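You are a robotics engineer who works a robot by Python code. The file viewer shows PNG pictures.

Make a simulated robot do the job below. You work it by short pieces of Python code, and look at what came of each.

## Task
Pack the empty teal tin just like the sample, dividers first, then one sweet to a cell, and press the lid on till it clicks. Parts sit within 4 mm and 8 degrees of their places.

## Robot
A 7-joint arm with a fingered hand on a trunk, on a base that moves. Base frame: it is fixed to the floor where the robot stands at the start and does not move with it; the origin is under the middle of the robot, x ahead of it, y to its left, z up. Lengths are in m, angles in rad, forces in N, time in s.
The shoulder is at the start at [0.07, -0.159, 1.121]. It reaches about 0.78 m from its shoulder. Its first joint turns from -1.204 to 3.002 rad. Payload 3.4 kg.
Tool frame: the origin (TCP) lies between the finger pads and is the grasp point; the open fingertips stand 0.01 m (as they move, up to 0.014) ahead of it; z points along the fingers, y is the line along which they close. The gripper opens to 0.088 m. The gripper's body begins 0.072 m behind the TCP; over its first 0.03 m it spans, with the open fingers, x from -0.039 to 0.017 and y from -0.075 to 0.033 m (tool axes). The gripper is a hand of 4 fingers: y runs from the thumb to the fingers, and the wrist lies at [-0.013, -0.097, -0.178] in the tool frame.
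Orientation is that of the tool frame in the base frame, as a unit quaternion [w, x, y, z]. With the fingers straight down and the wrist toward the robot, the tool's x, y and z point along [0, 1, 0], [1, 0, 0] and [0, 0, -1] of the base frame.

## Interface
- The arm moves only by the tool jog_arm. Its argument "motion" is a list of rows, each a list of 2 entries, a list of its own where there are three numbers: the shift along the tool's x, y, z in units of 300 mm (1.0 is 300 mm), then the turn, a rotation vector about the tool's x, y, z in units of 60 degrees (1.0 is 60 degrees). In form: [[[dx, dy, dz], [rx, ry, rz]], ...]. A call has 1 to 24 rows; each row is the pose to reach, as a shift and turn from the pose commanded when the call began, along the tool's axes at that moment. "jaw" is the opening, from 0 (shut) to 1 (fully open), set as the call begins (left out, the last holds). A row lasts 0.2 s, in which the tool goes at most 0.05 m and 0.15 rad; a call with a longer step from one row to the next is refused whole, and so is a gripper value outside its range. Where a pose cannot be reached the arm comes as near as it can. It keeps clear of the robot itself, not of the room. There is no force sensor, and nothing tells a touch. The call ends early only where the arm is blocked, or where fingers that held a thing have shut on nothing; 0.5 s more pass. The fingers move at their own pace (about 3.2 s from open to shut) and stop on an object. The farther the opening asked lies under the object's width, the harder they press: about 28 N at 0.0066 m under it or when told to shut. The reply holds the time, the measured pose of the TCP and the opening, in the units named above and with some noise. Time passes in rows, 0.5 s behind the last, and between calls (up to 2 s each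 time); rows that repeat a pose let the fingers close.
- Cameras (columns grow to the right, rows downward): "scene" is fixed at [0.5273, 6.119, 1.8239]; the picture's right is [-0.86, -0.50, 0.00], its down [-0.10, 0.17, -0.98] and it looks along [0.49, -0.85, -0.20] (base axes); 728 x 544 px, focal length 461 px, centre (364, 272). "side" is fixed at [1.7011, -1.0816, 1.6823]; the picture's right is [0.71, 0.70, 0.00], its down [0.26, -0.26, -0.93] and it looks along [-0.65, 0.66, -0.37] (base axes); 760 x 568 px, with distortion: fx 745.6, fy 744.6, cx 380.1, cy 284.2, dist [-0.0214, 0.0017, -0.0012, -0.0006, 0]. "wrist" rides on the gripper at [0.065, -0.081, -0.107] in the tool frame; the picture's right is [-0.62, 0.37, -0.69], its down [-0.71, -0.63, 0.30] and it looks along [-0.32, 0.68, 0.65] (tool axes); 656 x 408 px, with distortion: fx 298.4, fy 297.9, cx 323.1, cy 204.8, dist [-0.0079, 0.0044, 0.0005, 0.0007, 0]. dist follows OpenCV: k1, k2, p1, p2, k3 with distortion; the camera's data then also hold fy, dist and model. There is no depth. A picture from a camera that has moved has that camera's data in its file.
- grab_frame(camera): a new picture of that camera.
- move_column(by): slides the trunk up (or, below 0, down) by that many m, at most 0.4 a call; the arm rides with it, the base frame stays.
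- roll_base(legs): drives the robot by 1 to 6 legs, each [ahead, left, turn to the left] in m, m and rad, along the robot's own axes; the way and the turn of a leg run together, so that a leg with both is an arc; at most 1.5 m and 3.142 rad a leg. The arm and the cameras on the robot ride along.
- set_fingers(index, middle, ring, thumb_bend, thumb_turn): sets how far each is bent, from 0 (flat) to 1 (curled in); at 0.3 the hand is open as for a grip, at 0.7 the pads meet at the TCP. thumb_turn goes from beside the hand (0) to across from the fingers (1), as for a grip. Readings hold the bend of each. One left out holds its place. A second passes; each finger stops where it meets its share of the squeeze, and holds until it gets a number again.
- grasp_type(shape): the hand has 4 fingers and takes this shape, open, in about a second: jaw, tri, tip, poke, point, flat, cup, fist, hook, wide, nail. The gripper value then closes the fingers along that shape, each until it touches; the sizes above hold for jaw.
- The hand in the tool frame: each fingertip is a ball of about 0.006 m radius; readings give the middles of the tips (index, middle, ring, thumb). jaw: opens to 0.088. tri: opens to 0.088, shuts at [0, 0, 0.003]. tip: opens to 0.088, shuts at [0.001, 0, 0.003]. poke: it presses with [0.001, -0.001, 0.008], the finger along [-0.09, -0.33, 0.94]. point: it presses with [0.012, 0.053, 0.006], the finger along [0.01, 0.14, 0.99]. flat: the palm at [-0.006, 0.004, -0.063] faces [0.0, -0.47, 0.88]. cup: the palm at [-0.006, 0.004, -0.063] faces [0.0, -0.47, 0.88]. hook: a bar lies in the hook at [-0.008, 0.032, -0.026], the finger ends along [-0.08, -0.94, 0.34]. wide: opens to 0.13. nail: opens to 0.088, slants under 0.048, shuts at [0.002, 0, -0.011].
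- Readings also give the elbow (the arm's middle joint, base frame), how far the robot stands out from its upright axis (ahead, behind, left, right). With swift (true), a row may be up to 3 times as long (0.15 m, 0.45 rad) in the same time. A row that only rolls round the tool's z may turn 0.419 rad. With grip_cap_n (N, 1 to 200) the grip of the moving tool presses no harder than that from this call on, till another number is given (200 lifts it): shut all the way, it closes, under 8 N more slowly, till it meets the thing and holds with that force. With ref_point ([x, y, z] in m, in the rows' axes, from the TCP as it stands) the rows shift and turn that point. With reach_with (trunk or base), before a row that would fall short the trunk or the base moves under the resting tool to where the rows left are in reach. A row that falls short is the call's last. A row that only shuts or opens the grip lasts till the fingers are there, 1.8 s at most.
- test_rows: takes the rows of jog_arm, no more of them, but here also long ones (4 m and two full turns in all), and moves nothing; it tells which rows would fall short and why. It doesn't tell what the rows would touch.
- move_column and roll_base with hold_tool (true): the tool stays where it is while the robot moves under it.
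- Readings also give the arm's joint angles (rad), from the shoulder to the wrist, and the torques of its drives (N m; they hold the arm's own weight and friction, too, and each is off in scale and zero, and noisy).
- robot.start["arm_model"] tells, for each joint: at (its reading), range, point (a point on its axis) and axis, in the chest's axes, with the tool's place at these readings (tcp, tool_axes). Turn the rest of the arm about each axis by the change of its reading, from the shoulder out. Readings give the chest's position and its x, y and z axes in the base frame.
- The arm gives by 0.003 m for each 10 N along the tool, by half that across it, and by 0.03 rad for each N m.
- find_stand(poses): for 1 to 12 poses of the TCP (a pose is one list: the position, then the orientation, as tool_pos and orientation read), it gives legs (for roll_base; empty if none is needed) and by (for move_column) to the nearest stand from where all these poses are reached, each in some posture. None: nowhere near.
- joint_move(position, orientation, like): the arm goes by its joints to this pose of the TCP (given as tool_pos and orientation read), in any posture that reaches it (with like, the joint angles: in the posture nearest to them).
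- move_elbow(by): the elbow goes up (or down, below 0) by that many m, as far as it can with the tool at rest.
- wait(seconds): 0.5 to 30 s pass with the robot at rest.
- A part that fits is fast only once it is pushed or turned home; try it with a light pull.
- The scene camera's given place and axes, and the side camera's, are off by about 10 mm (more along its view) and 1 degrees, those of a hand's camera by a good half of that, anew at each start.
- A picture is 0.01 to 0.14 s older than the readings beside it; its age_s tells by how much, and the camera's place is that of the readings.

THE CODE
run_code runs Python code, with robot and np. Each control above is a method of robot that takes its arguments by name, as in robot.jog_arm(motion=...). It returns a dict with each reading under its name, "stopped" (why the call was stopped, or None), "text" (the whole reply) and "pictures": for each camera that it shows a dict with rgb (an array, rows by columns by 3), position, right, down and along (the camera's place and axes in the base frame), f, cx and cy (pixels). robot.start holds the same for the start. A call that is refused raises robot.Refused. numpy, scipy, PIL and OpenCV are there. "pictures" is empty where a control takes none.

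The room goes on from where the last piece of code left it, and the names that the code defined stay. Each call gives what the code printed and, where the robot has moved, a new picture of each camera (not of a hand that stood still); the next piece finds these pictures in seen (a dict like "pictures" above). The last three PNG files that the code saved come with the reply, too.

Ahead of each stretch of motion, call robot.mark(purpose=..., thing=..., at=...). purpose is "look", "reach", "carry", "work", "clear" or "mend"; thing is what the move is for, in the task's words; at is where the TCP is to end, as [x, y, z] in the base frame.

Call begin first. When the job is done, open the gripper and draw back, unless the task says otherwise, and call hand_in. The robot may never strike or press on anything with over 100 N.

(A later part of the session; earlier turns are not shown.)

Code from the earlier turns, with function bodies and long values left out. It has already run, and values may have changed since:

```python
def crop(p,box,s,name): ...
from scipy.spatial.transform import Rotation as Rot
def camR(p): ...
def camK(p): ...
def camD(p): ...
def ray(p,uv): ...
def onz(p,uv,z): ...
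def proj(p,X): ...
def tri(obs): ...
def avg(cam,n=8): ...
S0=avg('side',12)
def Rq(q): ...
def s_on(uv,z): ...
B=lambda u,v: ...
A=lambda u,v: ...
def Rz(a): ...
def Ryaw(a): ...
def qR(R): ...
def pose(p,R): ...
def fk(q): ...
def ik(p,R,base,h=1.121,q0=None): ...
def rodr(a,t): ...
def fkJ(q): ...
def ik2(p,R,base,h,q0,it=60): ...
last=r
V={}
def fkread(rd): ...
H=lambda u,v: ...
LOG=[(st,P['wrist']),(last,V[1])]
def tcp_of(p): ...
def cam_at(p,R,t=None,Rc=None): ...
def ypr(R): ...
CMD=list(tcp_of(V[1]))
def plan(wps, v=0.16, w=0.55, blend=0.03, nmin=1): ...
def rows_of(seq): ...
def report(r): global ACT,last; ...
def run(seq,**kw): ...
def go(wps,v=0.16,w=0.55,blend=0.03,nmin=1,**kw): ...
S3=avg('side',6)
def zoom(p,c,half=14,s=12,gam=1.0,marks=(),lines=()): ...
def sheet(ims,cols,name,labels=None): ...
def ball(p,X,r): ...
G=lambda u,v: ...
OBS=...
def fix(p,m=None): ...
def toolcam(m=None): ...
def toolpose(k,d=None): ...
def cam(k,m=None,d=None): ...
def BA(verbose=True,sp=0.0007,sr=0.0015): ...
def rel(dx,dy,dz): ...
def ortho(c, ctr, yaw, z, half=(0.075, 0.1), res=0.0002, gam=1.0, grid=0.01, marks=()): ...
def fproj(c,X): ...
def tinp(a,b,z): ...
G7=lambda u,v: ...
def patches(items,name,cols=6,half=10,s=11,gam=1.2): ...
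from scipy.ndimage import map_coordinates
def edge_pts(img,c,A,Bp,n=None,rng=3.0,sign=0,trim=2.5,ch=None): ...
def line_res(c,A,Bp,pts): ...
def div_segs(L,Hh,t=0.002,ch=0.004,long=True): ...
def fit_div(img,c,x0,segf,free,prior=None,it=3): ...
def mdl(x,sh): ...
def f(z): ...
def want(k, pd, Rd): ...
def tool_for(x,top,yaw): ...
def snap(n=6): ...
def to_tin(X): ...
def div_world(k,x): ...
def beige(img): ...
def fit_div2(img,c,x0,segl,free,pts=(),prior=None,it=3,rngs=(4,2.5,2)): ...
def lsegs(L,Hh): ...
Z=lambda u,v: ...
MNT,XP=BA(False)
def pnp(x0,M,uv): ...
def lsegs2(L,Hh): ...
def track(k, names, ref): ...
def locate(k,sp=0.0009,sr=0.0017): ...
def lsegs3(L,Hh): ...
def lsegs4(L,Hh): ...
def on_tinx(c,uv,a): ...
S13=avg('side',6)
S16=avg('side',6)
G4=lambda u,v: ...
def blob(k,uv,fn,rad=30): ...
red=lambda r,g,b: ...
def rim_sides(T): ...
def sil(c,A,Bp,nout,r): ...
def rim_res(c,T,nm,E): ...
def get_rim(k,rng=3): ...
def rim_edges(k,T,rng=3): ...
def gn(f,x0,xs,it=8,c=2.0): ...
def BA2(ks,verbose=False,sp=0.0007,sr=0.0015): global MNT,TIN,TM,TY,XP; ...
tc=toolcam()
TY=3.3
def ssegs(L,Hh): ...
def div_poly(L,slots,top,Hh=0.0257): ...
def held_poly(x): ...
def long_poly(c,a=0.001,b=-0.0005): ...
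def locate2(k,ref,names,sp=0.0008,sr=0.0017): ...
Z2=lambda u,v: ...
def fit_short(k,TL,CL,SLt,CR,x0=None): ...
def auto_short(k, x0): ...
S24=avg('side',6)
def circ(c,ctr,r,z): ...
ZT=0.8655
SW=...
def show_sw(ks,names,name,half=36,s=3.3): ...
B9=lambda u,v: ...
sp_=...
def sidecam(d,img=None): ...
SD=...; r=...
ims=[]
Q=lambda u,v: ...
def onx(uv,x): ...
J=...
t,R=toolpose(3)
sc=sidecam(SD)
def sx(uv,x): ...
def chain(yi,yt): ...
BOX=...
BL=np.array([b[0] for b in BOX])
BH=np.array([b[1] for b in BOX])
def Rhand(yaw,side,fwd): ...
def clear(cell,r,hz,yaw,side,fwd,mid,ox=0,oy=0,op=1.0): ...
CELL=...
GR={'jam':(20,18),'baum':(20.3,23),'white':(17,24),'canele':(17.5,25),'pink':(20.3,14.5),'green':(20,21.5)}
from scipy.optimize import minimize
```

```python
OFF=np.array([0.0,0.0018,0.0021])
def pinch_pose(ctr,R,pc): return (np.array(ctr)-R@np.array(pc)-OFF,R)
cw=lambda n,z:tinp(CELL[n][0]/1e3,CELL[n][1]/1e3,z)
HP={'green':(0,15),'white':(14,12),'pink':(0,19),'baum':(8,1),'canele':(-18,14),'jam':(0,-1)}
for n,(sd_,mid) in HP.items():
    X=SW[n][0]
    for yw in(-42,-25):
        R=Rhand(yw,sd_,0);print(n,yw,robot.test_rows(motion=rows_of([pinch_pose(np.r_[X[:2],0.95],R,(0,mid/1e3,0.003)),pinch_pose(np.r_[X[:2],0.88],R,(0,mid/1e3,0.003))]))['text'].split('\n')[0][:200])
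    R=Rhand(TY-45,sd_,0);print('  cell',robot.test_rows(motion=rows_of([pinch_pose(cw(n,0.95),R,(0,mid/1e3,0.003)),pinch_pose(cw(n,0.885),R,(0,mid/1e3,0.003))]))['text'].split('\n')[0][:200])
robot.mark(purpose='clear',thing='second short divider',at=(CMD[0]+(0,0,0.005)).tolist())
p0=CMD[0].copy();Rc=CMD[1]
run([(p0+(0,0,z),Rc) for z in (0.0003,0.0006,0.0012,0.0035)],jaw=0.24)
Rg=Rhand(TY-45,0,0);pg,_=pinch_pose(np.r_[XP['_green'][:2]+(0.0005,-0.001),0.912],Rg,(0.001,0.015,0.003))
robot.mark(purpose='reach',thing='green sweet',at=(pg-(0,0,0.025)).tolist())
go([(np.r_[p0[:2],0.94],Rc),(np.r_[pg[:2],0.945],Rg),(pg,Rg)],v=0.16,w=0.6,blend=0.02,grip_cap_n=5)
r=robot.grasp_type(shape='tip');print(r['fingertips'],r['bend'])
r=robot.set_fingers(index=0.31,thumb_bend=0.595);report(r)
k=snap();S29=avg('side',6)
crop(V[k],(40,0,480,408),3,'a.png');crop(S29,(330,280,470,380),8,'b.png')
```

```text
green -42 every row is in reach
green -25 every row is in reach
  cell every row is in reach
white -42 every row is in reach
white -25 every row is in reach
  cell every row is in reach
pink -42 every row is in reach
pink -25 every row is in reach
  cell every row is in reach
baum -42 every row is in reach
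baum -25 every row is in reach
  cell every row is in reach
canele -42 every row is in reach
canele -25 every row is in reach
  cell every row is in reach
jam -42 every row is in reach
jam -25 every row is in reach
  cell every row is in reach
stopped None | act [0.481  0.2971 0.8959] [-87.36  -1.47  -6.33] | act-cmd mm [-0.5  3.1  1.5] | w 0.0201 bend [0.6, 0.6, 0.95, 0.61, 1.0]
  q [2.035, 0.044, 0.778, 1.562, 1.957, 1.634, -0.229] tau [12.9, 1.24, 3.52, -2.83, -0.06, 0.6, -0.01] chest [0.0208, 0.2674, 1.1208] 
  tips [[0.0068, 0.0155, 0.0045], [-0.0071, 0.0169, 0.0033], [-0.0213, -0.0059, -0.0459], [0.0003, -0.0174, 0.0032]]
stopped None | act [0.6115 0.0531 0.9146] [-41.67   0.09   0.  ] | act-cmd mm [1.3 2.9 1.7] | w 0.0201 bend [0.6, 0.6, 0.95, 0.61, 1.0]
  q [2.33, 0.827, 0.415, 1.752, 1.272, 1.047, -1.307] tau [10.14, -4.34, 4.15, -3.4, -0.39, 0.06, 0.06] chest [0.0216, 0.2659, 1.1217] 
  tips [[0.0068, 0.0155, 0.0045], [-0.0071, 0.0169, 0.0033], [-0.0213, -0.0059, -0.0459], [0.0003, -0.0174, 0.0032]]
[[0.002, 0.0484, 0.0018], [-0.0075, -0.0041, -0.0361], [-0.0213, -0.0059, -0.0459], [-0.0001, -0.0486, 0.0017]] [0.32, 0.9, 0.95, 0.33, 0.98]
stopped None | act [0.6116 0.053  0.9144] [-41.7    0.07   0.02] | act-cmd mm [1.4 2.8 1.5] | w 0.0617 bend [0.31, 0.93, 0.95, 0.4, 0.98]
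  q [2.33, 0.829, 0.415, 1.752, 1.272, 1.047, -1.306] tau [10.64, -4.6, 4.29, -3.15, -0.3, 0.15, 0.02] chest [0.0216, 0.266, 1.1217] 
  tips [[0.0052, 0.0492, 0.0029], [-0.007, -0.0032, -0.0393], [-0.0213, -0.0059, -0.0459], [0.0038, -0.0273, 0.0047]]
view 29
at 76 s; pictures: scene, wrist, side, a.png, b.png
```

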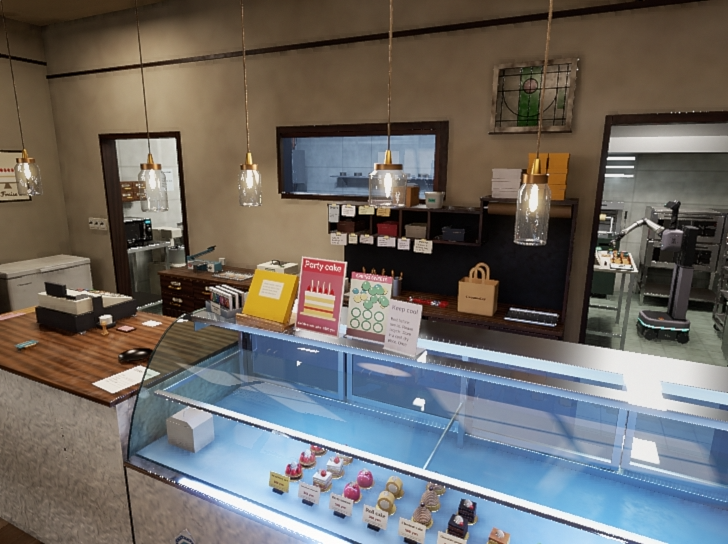

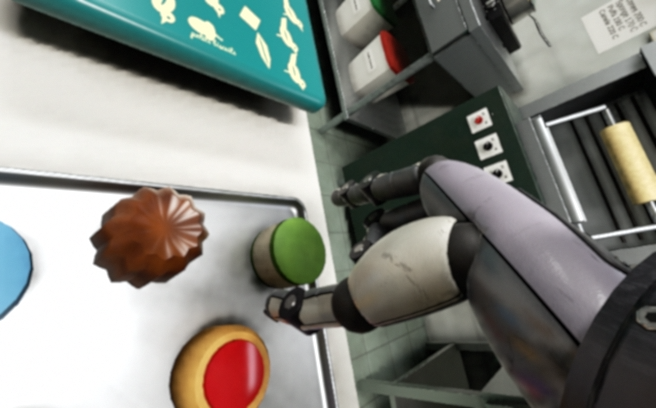

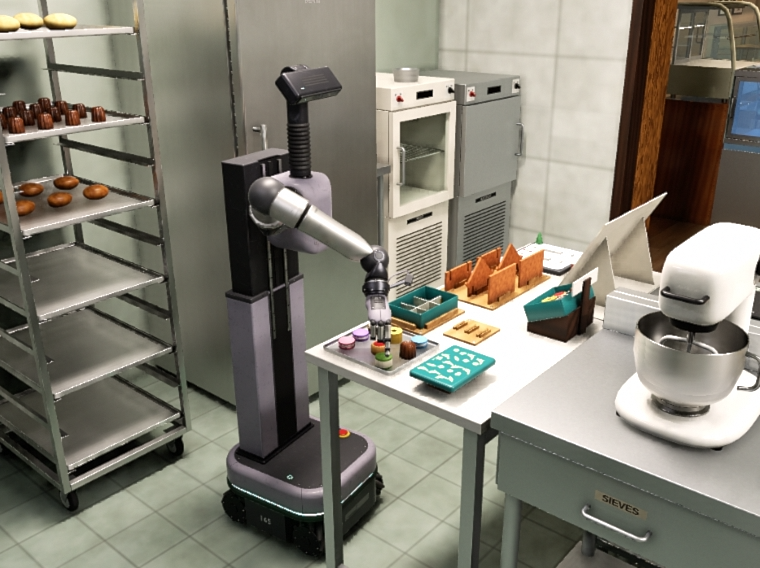

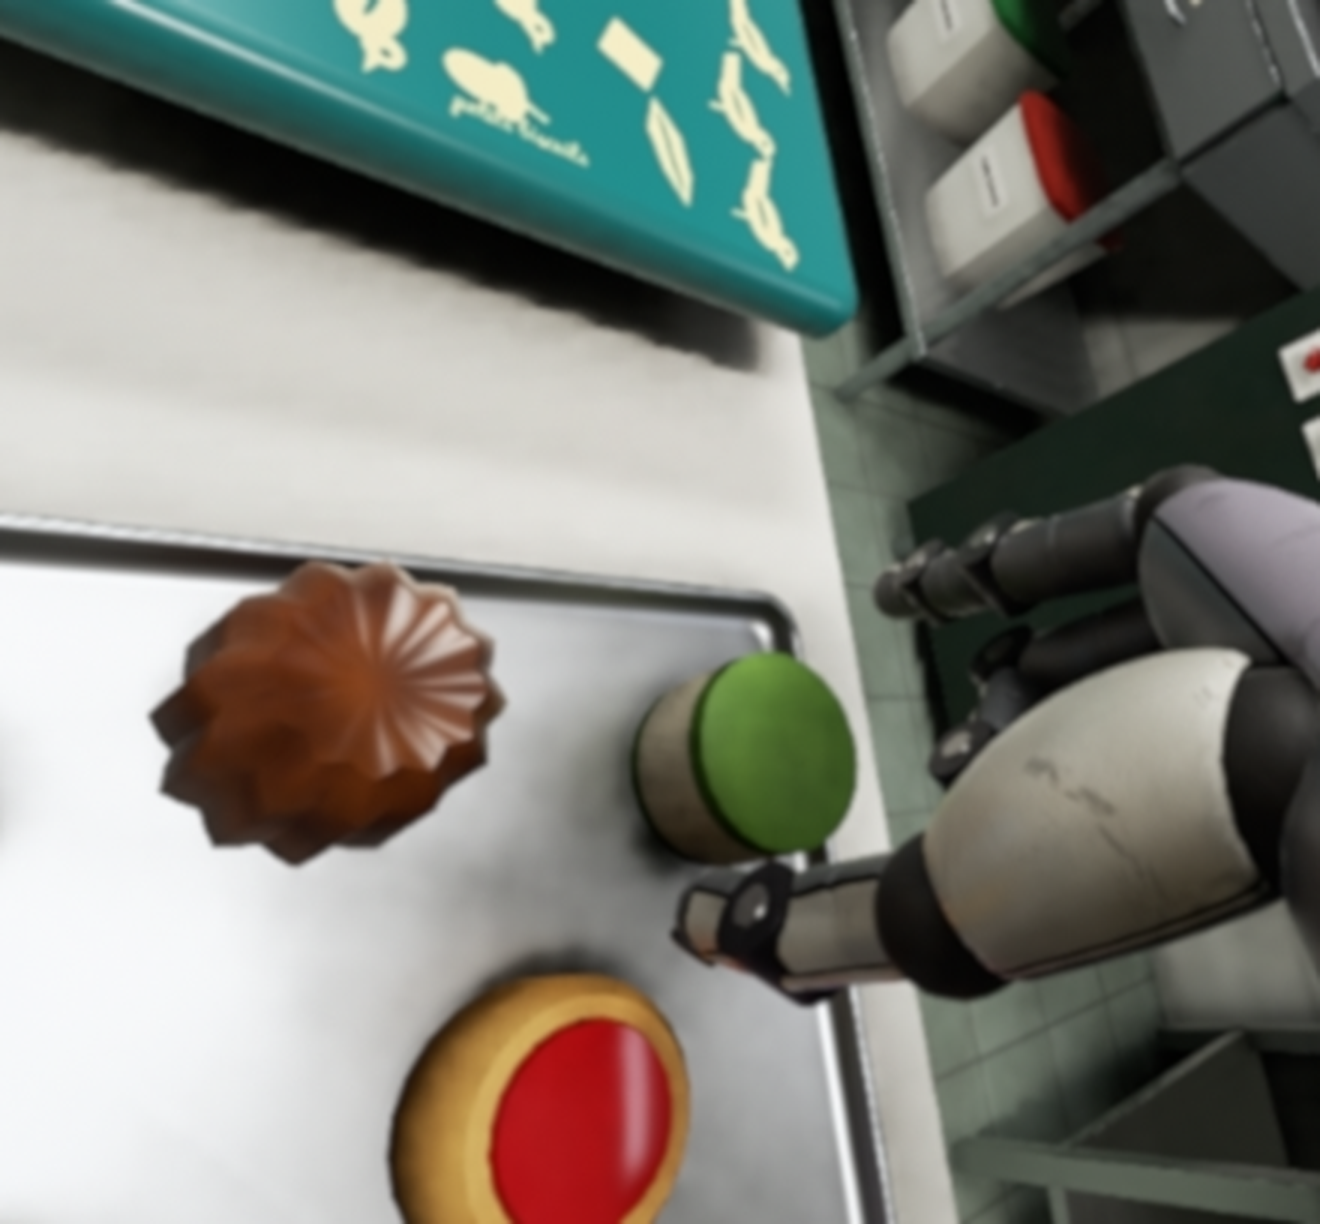

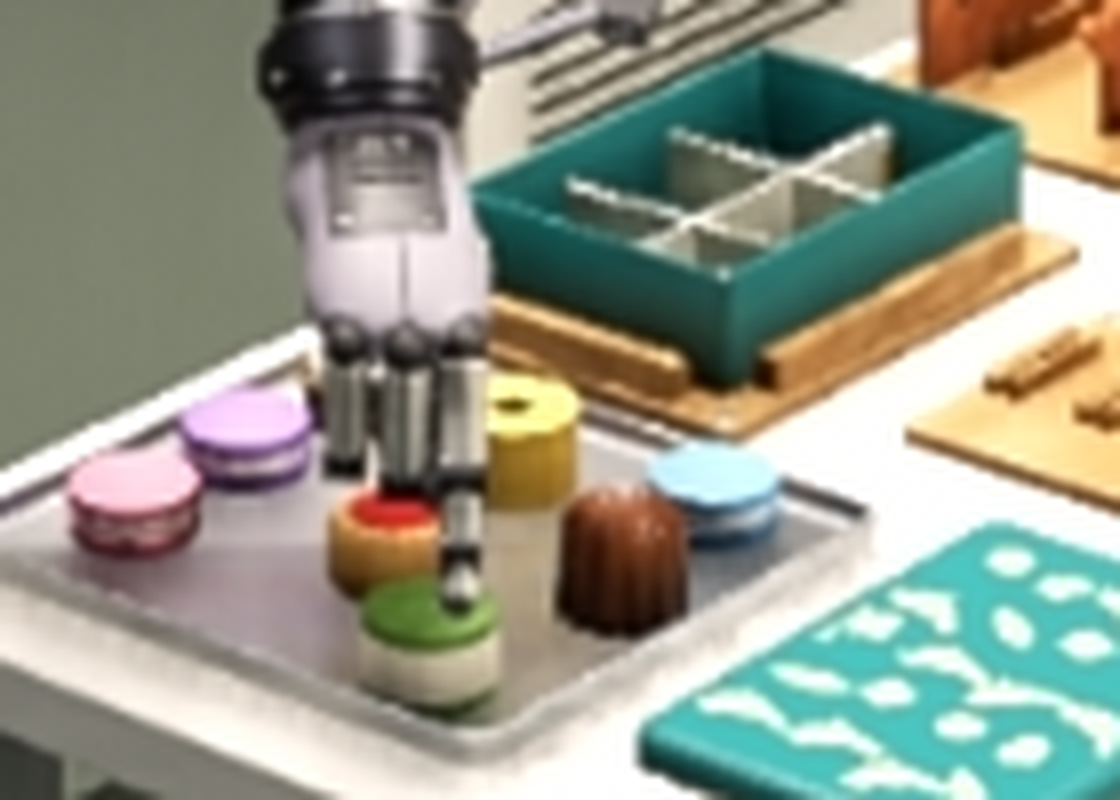

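```python
print(last['text'])
tt=np.array(robot.test_rows(motion=[[[0,0,0],[0,0,0]]])['fingertips at the last pose, as now bent (base frame)']);print((tt-CMD[0])@CMD[1])
OBS['jam'][29]=None;OBS['jam'].pop(29)
def contour_pts(k,ctr,r,z,a0=0,a1=360,rng=3,img=None,sign=0):
    c=cam(k) if not isinstance(k,dict) else k;img=c['rgbf'] if img is None else img;out=[]
    for a in np.radians(np.arange(a0,a1,6)):
        f=lambda a:fproj(c,np.array([ctr[0]+r*np.cos(a),ctr[1]+r*np.sin(a),z]));p=f(a);t=f(a+.01)-f(a-.01);t/=np.linalg.norm(t);nr=np.array([-t[1],t[0]])
        if nr@(p-fproj(c,np.r_[ctr[:2],z]))<0:nr=-nr
        if not(5<p[0]<img.shape[1]-6 and 5<p[1]<img.shape[0]-6):continue
        o=np.arange(-rng-1,rng+1.01,0.1);q=p+o[:,None]*nr;pr=np.stack([map_coordinates(img[...,j],[q[:,1],q[:,0]],order=1) for j in range(3)],1);g=pr[20:]-pr[:-20];m=np.linalg.norm(g,axis=1) if sign==0 else sign*g.sum(1);i=np.argmax(m)
        if 0<i<len(m)-1 and m[i]>10: w=np.maximum(m-0.75*m[i],0)*(np.abs(np.arange(len(m))-i)<12);out.append(p+nr*(o[10:-10]@w/w.sum()))
    return np.array(out).reshape(-1,2)
def fit_circle(ks,x0,far=100,fixz=False,fixr=False,rngs=(4,2.5)):
    x=np.array(x0,float)
    for rng in rngs:
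        Es={}
        for k in ks:
            d=x[:2]-cam(k)['position'][:2];a=np.degrees(np.arctan2(d[1],d[0]));Es[k]=contour_pts(k,x,x[3],x[2],a-far,a+far,rng)
        def f(y):
            out=[[(y[2]-x0[2])/(0.0001 if fixz else 0.003),(y[3]-x0[3])/(0.0001 if fixr else 0.003)]]
            for k,E in Es.items():
                if len(E)==0:continue
                c=cam(k);P_=onz(c,E,y[2]);d=P_[:,:2]-y[:2];rr=np.linalg.norm(d,axis=1);Q_=np.c_[y[:2]+d/rr[:,None]*y[3],P_[:,2]];T_=fproj(c,Q_+1e-4*np.c_[-d[:,1]/rr,d[:,0]/rr,0*rr])-fproj(c,Q_);T_/=np.linalg.norm(T_,axis=1,keepdims=True);e=E-fproj(c,Q_)
                out.append((e[:,0]*T_[:,1]-e[:,1]*T_[:,0])/0.5)
            return np.concatenate(out)
        x,sd,r=gn(f,x,np.full(4,1e-3),c=1.0)
    return x,round(float(np.sqrt(np.mean(r**2))*0.5),2)
print('all',fit_circle([1,7,24,25,29],np.r_[XP['_green'],0.02]))
g=fit_circle([29],np.r_[XP['_green'][:2],0.8915,0.02],fixz=True,rngs=(5,2.5));print(g)
t,R=toolpose(29);print(R.T@(g[0][:3]-t))
zoom(V[29],(300,250),(70,70),7,0.8,[],[circ(cam(29),g[0],g[0][3],g[0][2]),circ(cam(29),g[0],g[0][3],ZT)]).save('a.png')
```

```text
t: 75.6
tool_pos: [0.6115, 0.0534, 0.9121]
orientation: [-0.001, 0.913, 0.409, -0.001]
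gripper_width: 0.0617
shape: fingers
bend: [0.31, 0.93, 0.95, 0.4, 0.98]
fingertips: [[0.0052, 0.0492, 0.0029], [-0.007, -0.0032, -0.0393], [-0.0213, -0.0059, -0.0459], [0.0038, -0.0273, 0.0047]]
joint angles: [2.33, 0.829, 0.415, 1.752, 1.272, 1.047, -1.306]
joint torques: [10.64, -4.6, 4.29, -3.15, -0.3, 0.15, 0.02]
elbow: [0.3202, -0.0352, 1.2405]
trunk travel left (down, up): [-0.743, 0.097]
robot x, y, heading: [0.0243, 0.2709, 0.205]
stands out: [0.577, 0.247, 0.252, 0.435]
chest position: [0.0216, 0.266, 1.1217]
chest axes: [[0.9789, 0.2045, -0.0006], [-0.2045, 0.9789, 0.0015], [0.0009, -0.0013, 1.0]]
[[ 0.0061  0.0478  0.0029]
 [-0.0051 -0.0038 -0.0391]
 [-0.0198 -0.0068 -0.0461]
 [ 0.0056 -0.0294  0.0039]]
all (array([0.6219, 0.0421, 0.8921, 0.0201]), 0.69)
(array([0.6224, 0.0418, 0.8915, 0.02  ]), 0.44)
[-0.0012  0.0156  0.0229]
at 76 s; pictures: scene, wrist, side, a.png
```

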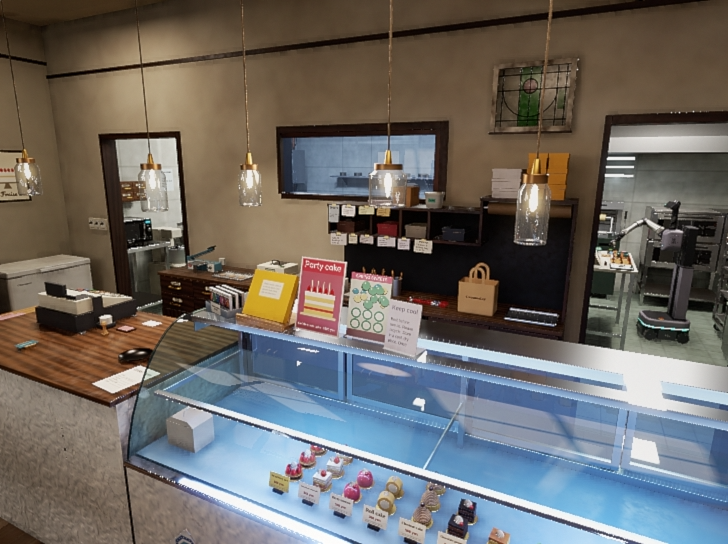

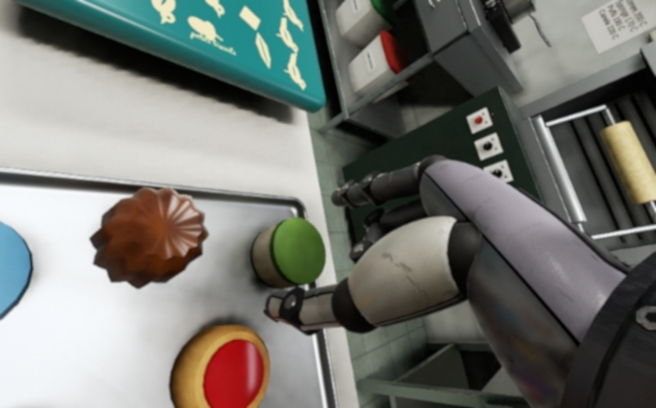

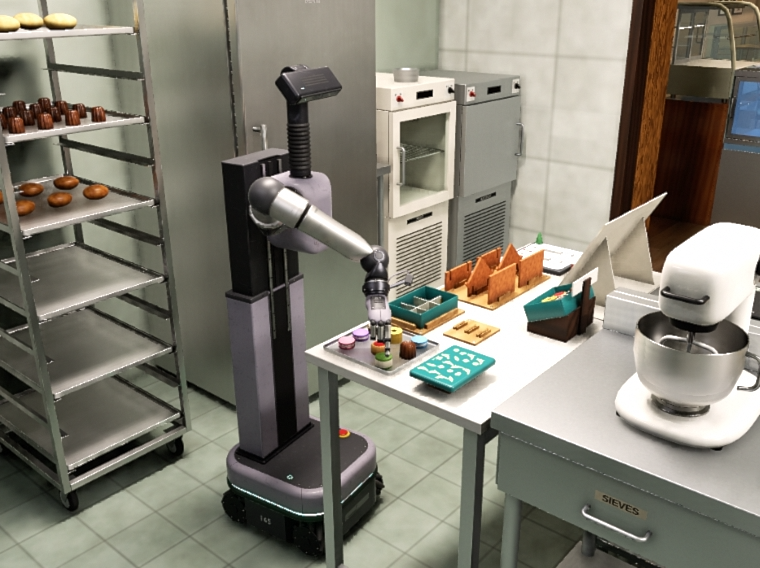

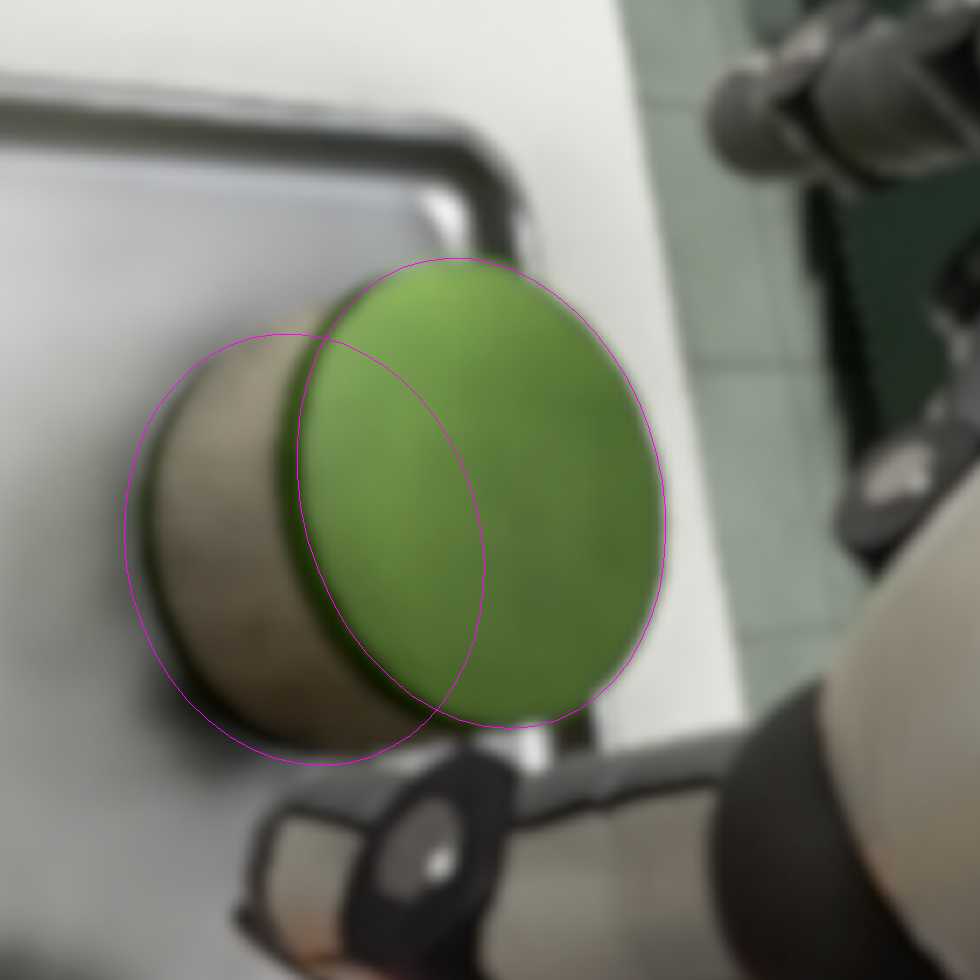

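```python
m=R.T@(np.array([0.6222,0.0420,0.8918])-t);print(m)
d=m-np.array([0.003,0.015,0.0035-0.0055])
go([(rel(d[0],d[1],d[2]*0.3),CMD[1]),(rel(*d),CMD[1])],v=0.05,blend=0.004)
k=snap(3);g=fit_circle([k],np.r_[0.6222,0.042,0.8918,0.02],fixz=True,fixr=True,far=80);print(g);t,R=toolpose(k);print(R.T@(g[0][:3]-t))
zoom(V[k],(310,250),(90,90),6,0.8,[],[circ(cam(k),g[0],g[0][3],g[0][2]),circ(cam(k),g[0],g[0][3],0.8675)]).save('a.png')
```

```text
[-0.0012  0.0153  0.0226]
stopped None | act [0.6086 0.0492 0.8901] [-41.72   0.16   0.12] | act-cmd mm [0.9 2.3 1.9] | w 0.0605 bend [0.31, 0.93, 0.95, 0.4, 0.99]
  q [2.281, 0.833, 0.396, 1.758, 1.218, 1.011, -1.251] tau [10.18, -4.11, 4.17, -2.87, -0.37, 0.1, 0.07] chest [0.0216, 0.2659, 1.1217] 
  tips [[0.0052, 0.0492, 0.0029], [-0.007, -0.0032, -0.0393], [-0.0213, -0.0059, -0.0459], [0.0027, -0.0276, 0.0035]]
view 30
(array([0.6229, 0.0436, 0.8918, 0.02  ]), 0.32)
[ 0.0054  0.0144 -0.0017]
at 77 s; pictures: scene, wrist, side, a.png
```

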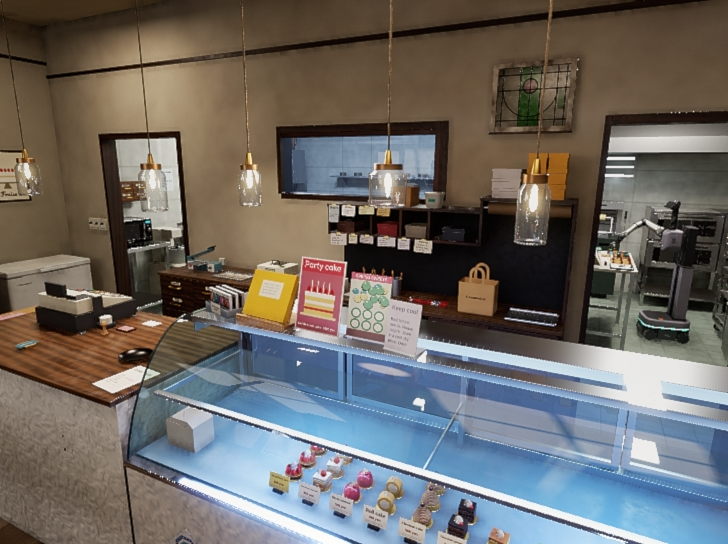

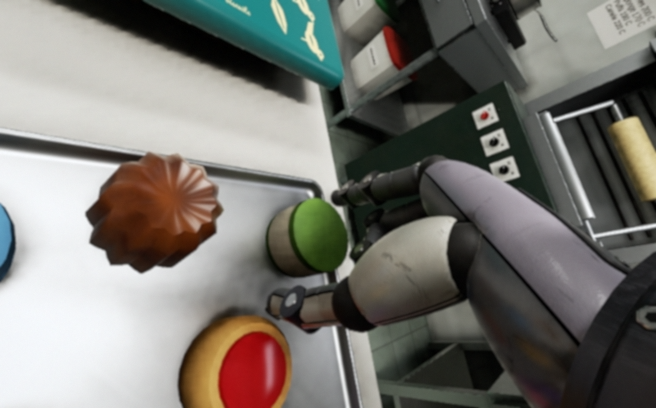

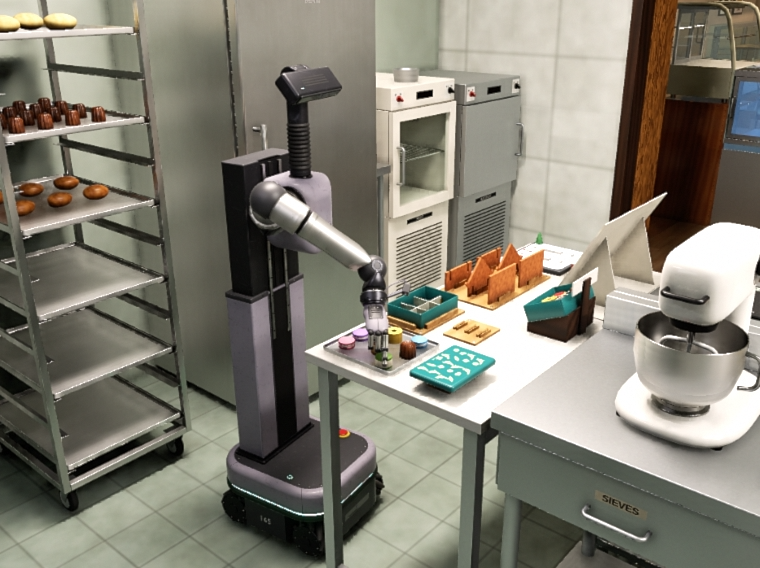

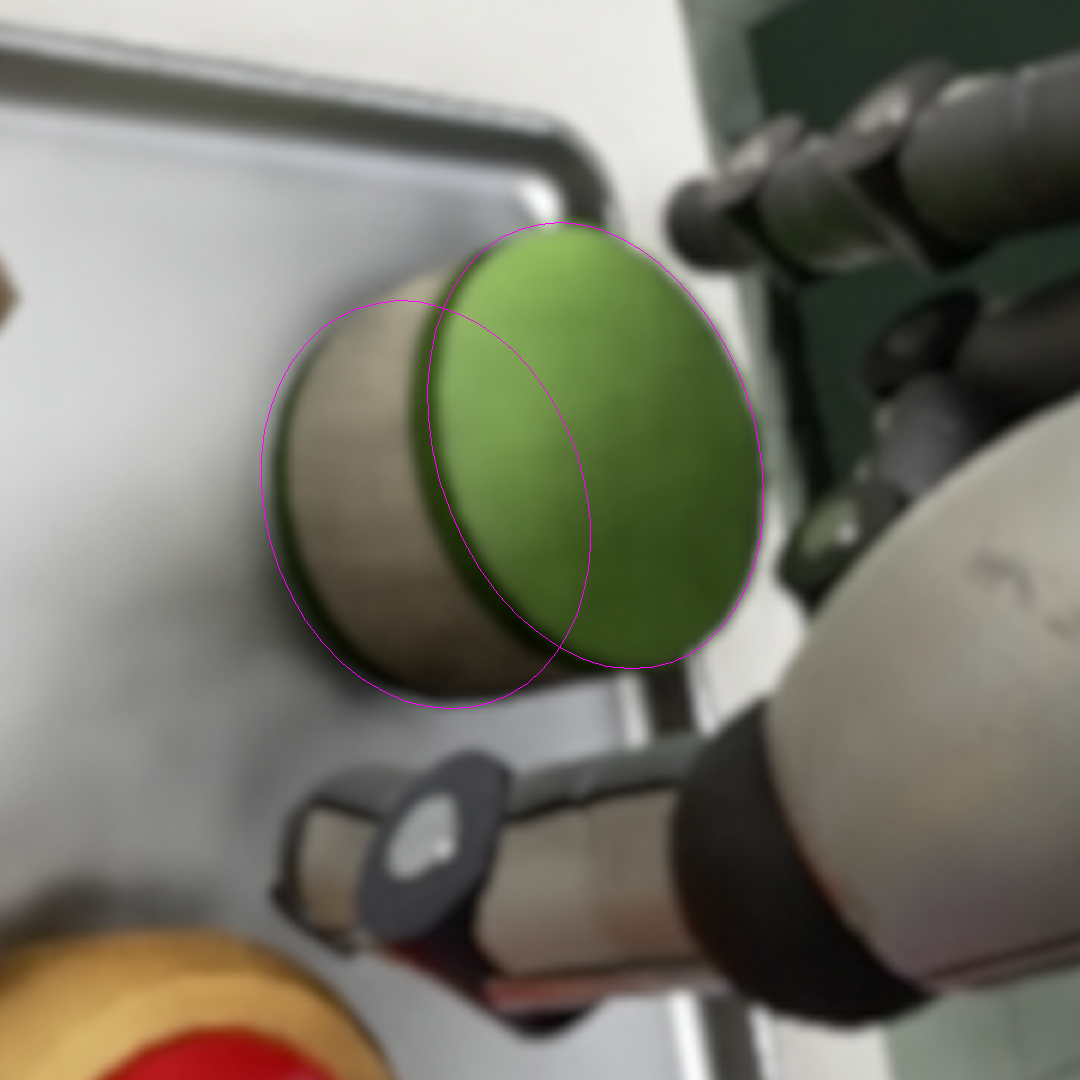

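```python
r=robot.set_fingers(index=0.40,thumb_bend=0.67,thumb_turn=1.0);report(r)
k=snap(3);g=fit_circle([k],np.r_[g[0][:2],0.8918,0.02],fixz=True,fixr=True,far=60);print(g);t,R=toolpose(k);print(R.T@(g[0][:3]-t))
zoom(V[k],(310,250),(90,90),6,0.8,fproj(tc,np.array(r['fingertips'])),[circ(cam(k),g[0],g[0][3],g[0][2]),circ(cam(k),g[0],g[0][3],0.8675)]).save('a.png')
```

```text
stopped None | act [0.6087 0.0493 0.8901] [-41.71   0.16   0.12] | act-cmd mm [1.  2.4 1.9] | w 0.0428 bend [0.34, 0.93, 0.95, 0.68, 1.0]
  q [2.281, 0.833, 0.396, 1.758, 1.218, 1.011, -1.251] tau [10.6, -4.54, 4.3, -2.97, -0.3, 0.17, 0.03] chest [0.0216, 0.2659, 1.1217] 
  tips [[0.0051, 0.0454, 0.0034], [-0.007, -0.0032, -0.0393], [-0.0213, -0.0059, -0.0459], [-0.0003, -0.0122, 0.0037]]
view 31
(array([0.6231, 0.0436, 0.8918, 0.02  ]), 0.29)
[ 0.0053  0.0146 -0.0017]
at 78 s; pictures: scene, wrist, side, a.png
```

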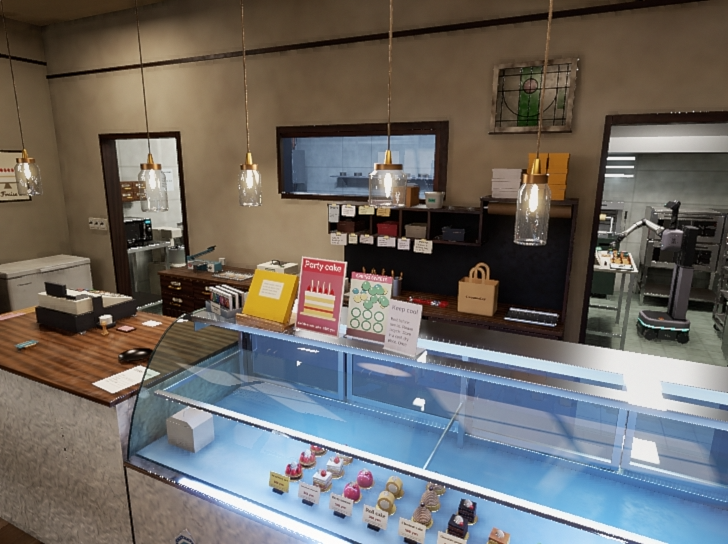

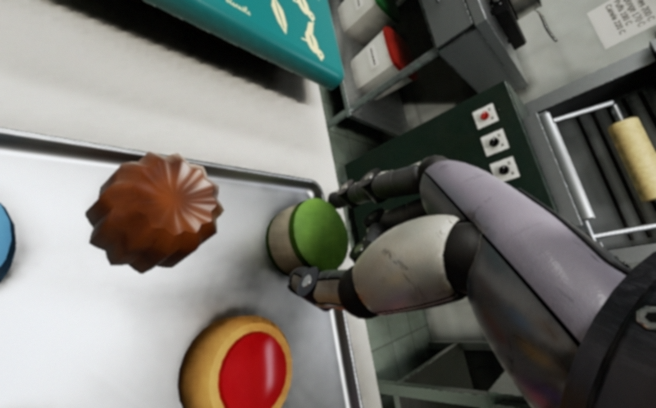

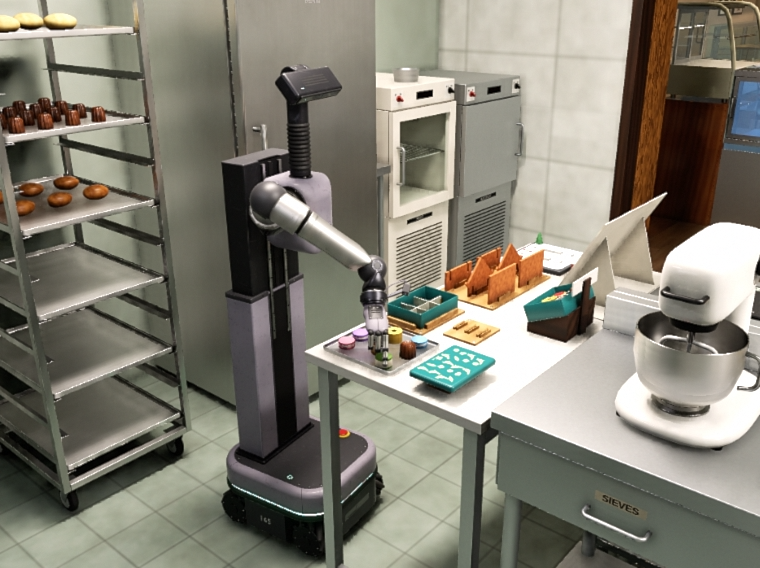

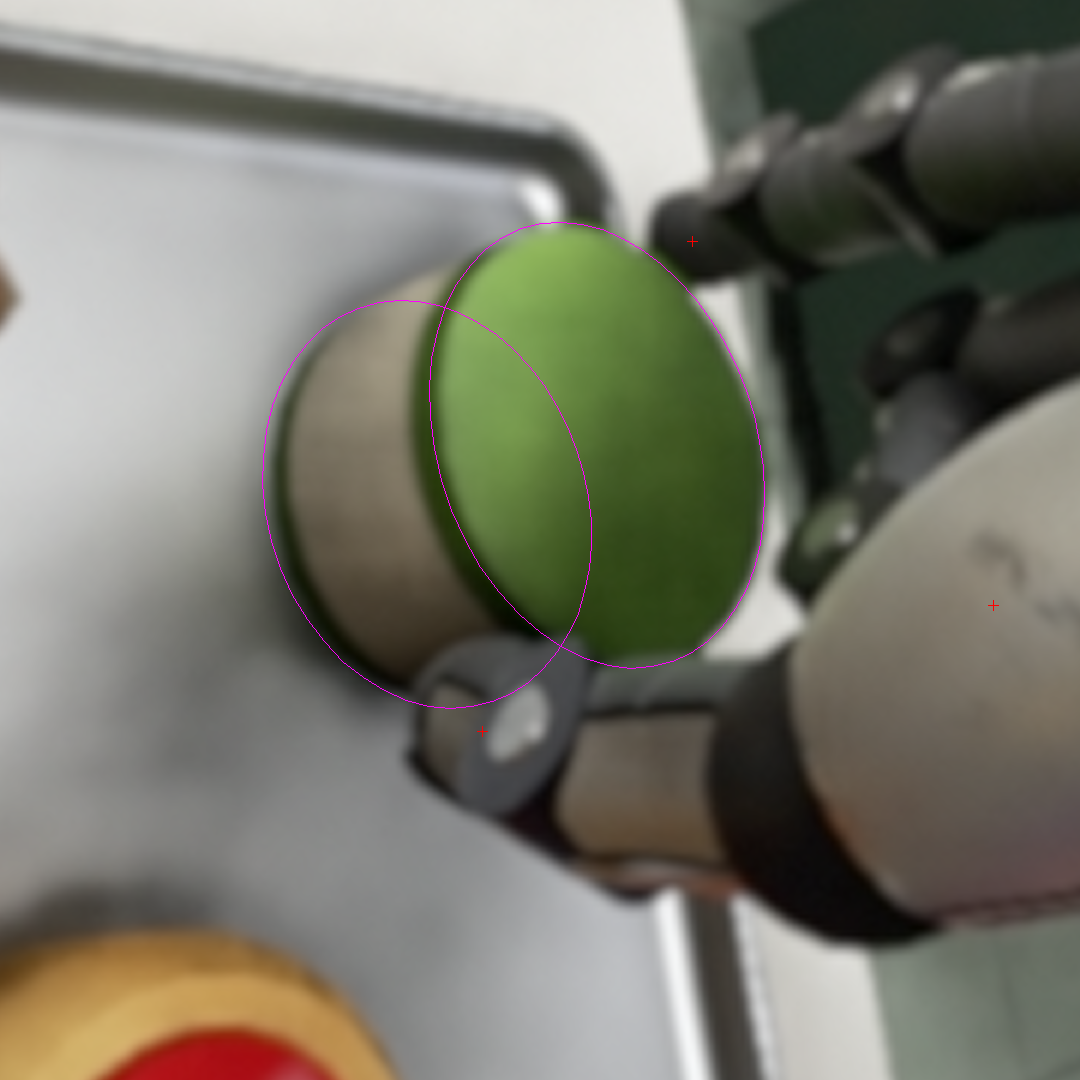

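```python
r=robot.set_fingers(index=0.45);report(r)
k=snap(3);g=fit_circle([k],np.r_[g[0][:2],0.8918,0.02],fixz=True,fixr=True,far=60);print(g);t,R=toolpose(k);print(R.T@(g[0][:3]-t))
zoom(V[k],(310,250),(90,90),6,0.8,fproj(tc,np.array(r['fingertips'])),[circ(cam(k),g[0],g[0][3],g[0][2]),circ(cam(k),g[0],g[0][3],0.8675)]).save('a.png')
```

```text
stopped None | act [0.6087 0.0493 0.8901] [-41.71   0.16   0.12] | act-cmd mm [1.  2.4 1.9] | w 0.0452 bend [0.31, 0.93, 0.95, 0.68, 1.0]
  q [2.281, 0.833, 0.396, 1.758, 1.218, 1.011, -1.251] tau [10.62, -4.48, 4.29, -3.01, -0.32, 0.17, 0.03] chest [0.0216, 0.2659, 1.1217] 
  tips [[0.0055, 0.0481, 0.0021], [-0.007, -0.0032, -0.0393], [-0.0213, -0.0059, -0.0459], [-0.0003, -0.0122, 0.0037]]
view 32
(array([0.6232, 0.0435, 0.8918, 0.02  ]), 0.48)
[ 0.0053  0.0147 -0.0017]
at 80 s; pictures: scene, wrist, side, a.png
```

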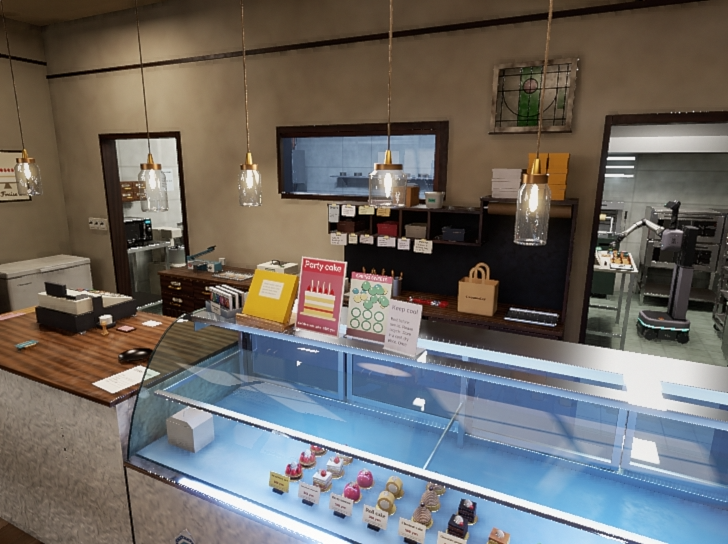

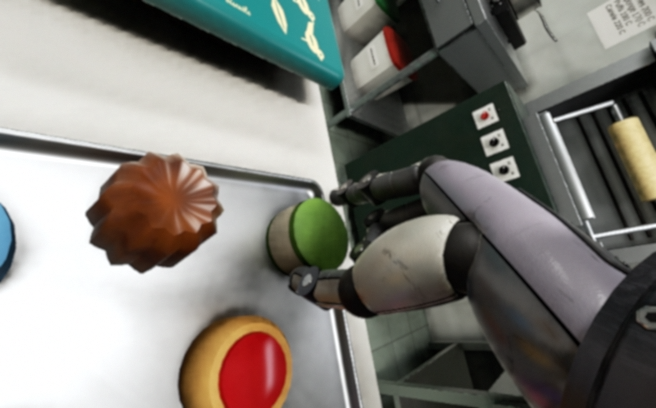

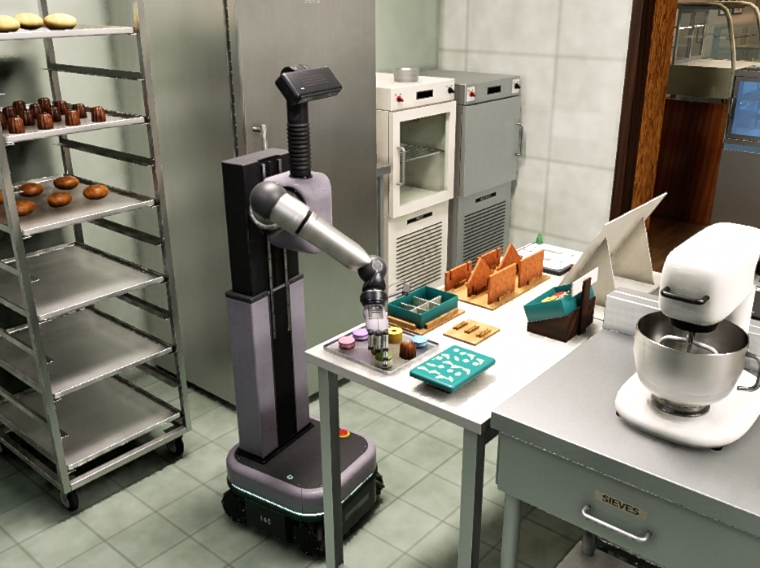

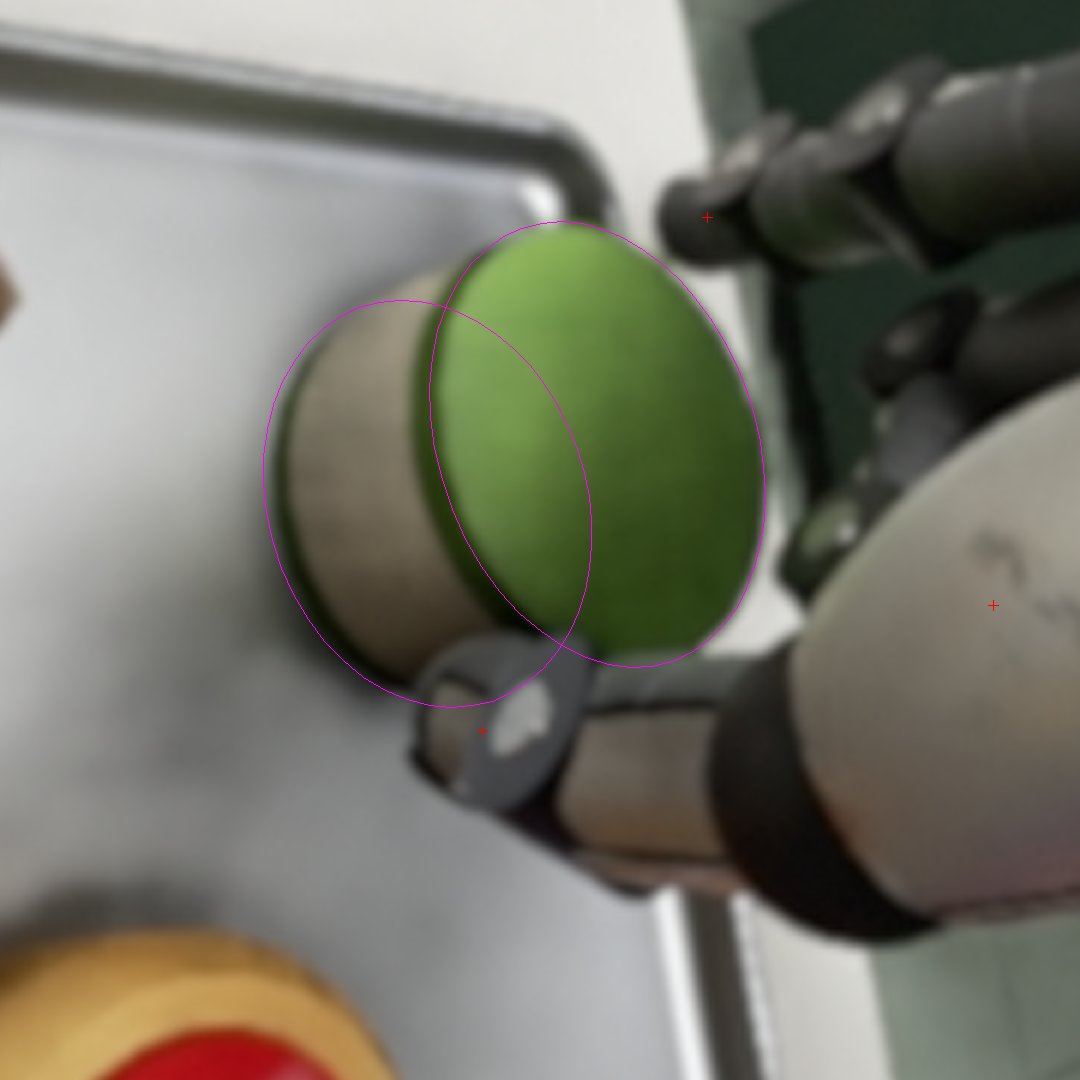

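```python
print(r['text'])
try:
    r=robot.set_fingers(index=0.42,thumb_bend=0.70,thumb_turn=1.0,grip_cap_n=14);print('cap accepted')
except Exception as e:
    print('refused',e)
    run([(rel(0.001,0,0),CMD[1])],grip_cap_n=14)
    r=robot.set_fingers(index=0.42,thumb_bend=0.70,thumb_turn=1.0)
report(r)
k=snap(3);g=fit_circle([k],np.r_[g[0][:2],0.8918,0.02],fixz=True,fixr=True,far=60);print(g);t,R=toolpose(k);print(R.T@(g[0][:3]-t))
zoom(V[k],(310,250),(90,90),6,0.8,fproj(tc,np.array(r['fingertips'])),[circ(cam(k),g[0],g[0][3],g[0][2]),circ(cam(k),g[0],g[0][3],0.8675)]).save('a.png')
```

```text
t: 79.7
tool_pos: [0.608, 0.0485, 0.89]
orientation: [-0.001, 0.913, 0.409, -0.001]
gripper_width: 0.0452
shape: fingers
bend: [0.31, 0.93, 0.95, 0.68, 1.0]
fingertips: [[0.0055, 0.0481, 0.0021], [-0.007, -0.0032, -0.0393], [-0.0213, -0.0059, -0.0459], [-0.0003, -0.0122, 0.0037]]
joint angles: [2.281, 0.833, 0.396, 1.758, 1.218, 1.011, -1.251]
joint torques: [10.62, -4.48, 4.29, -3.01, -0.32, 0.17, 0.03]
elbow: [0.324, -0.037, 1.2297]
trunk travel left (down, up): [-0.743, 0.097]
robot x, y, heading: [0.0243, 0.2709, 0.205]
stands out: [0.573, 0.247, 0.252, 0.436]
chest position: [0.0216, 0.2659, 1.1217]
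chest axes: [[0.9789, 0.2045, -0.0006], [-0.2045, 0.9789, 0.0015], [0.0009, -0.0013, 1.0]]
refused name at least one of index, middle, ring, thumb_bend, thumb_turn, and nothing else
stopped None | act [0.6076 0.0499 0.891 ] [-41.67   0.17   0.09] | act-cmd mm [-0.8  2.2  2.7] | w 0.0443 bend [0.31, 0.93, 0.95, 0.67, 1.0]
  q [2.281, 0.831, 0.4, 1.752, 1.222, 1.011, -1.255] tau [10.13, -4.89, 4.48, -3.31, -0.23, 0.22, -0.03] chest [0.0216, 0.266, 1.1217] 
  tips [[0.006, 0.0492, 0.0035], [-0.007, -0.0032, -0.0393], [-0.0213, -0.0059, -0.0459], [-0.0002, -0.0094, 0.0021]]
stopped None | act [0.6077 0.0499 0.8911] [-41.68   0.18   0.1 ] | act-cmd mm [-0.6  2.2  2.8] | w 0.0386 bend [0.33, 0.93, 0.95, 0.73, 1.0]
  q [2.281, 0.831, 0.4, 1.752, 1.223, 1.011, -1.255] tau [10.57, -4.45, 4.28, -2.98, -0.3, 0.16, 0.02] chest [0.0216, 0.2659, 1.1217] 
  tips [[0.0065, 0.0472, 0.0034], [-0.007, -0.0032, -0.0393], [-0.0213, -0.0059, -0.0459], [0.0006, -0.0059, 0.0028]]
view 33
(array([0.6261, 0.0403, 0.8918, 0.02  ]), 0.49)
[ 0.005   0.0201 -0.0008]
at 82 s; pictures: scene, wrist, side, a.png
```

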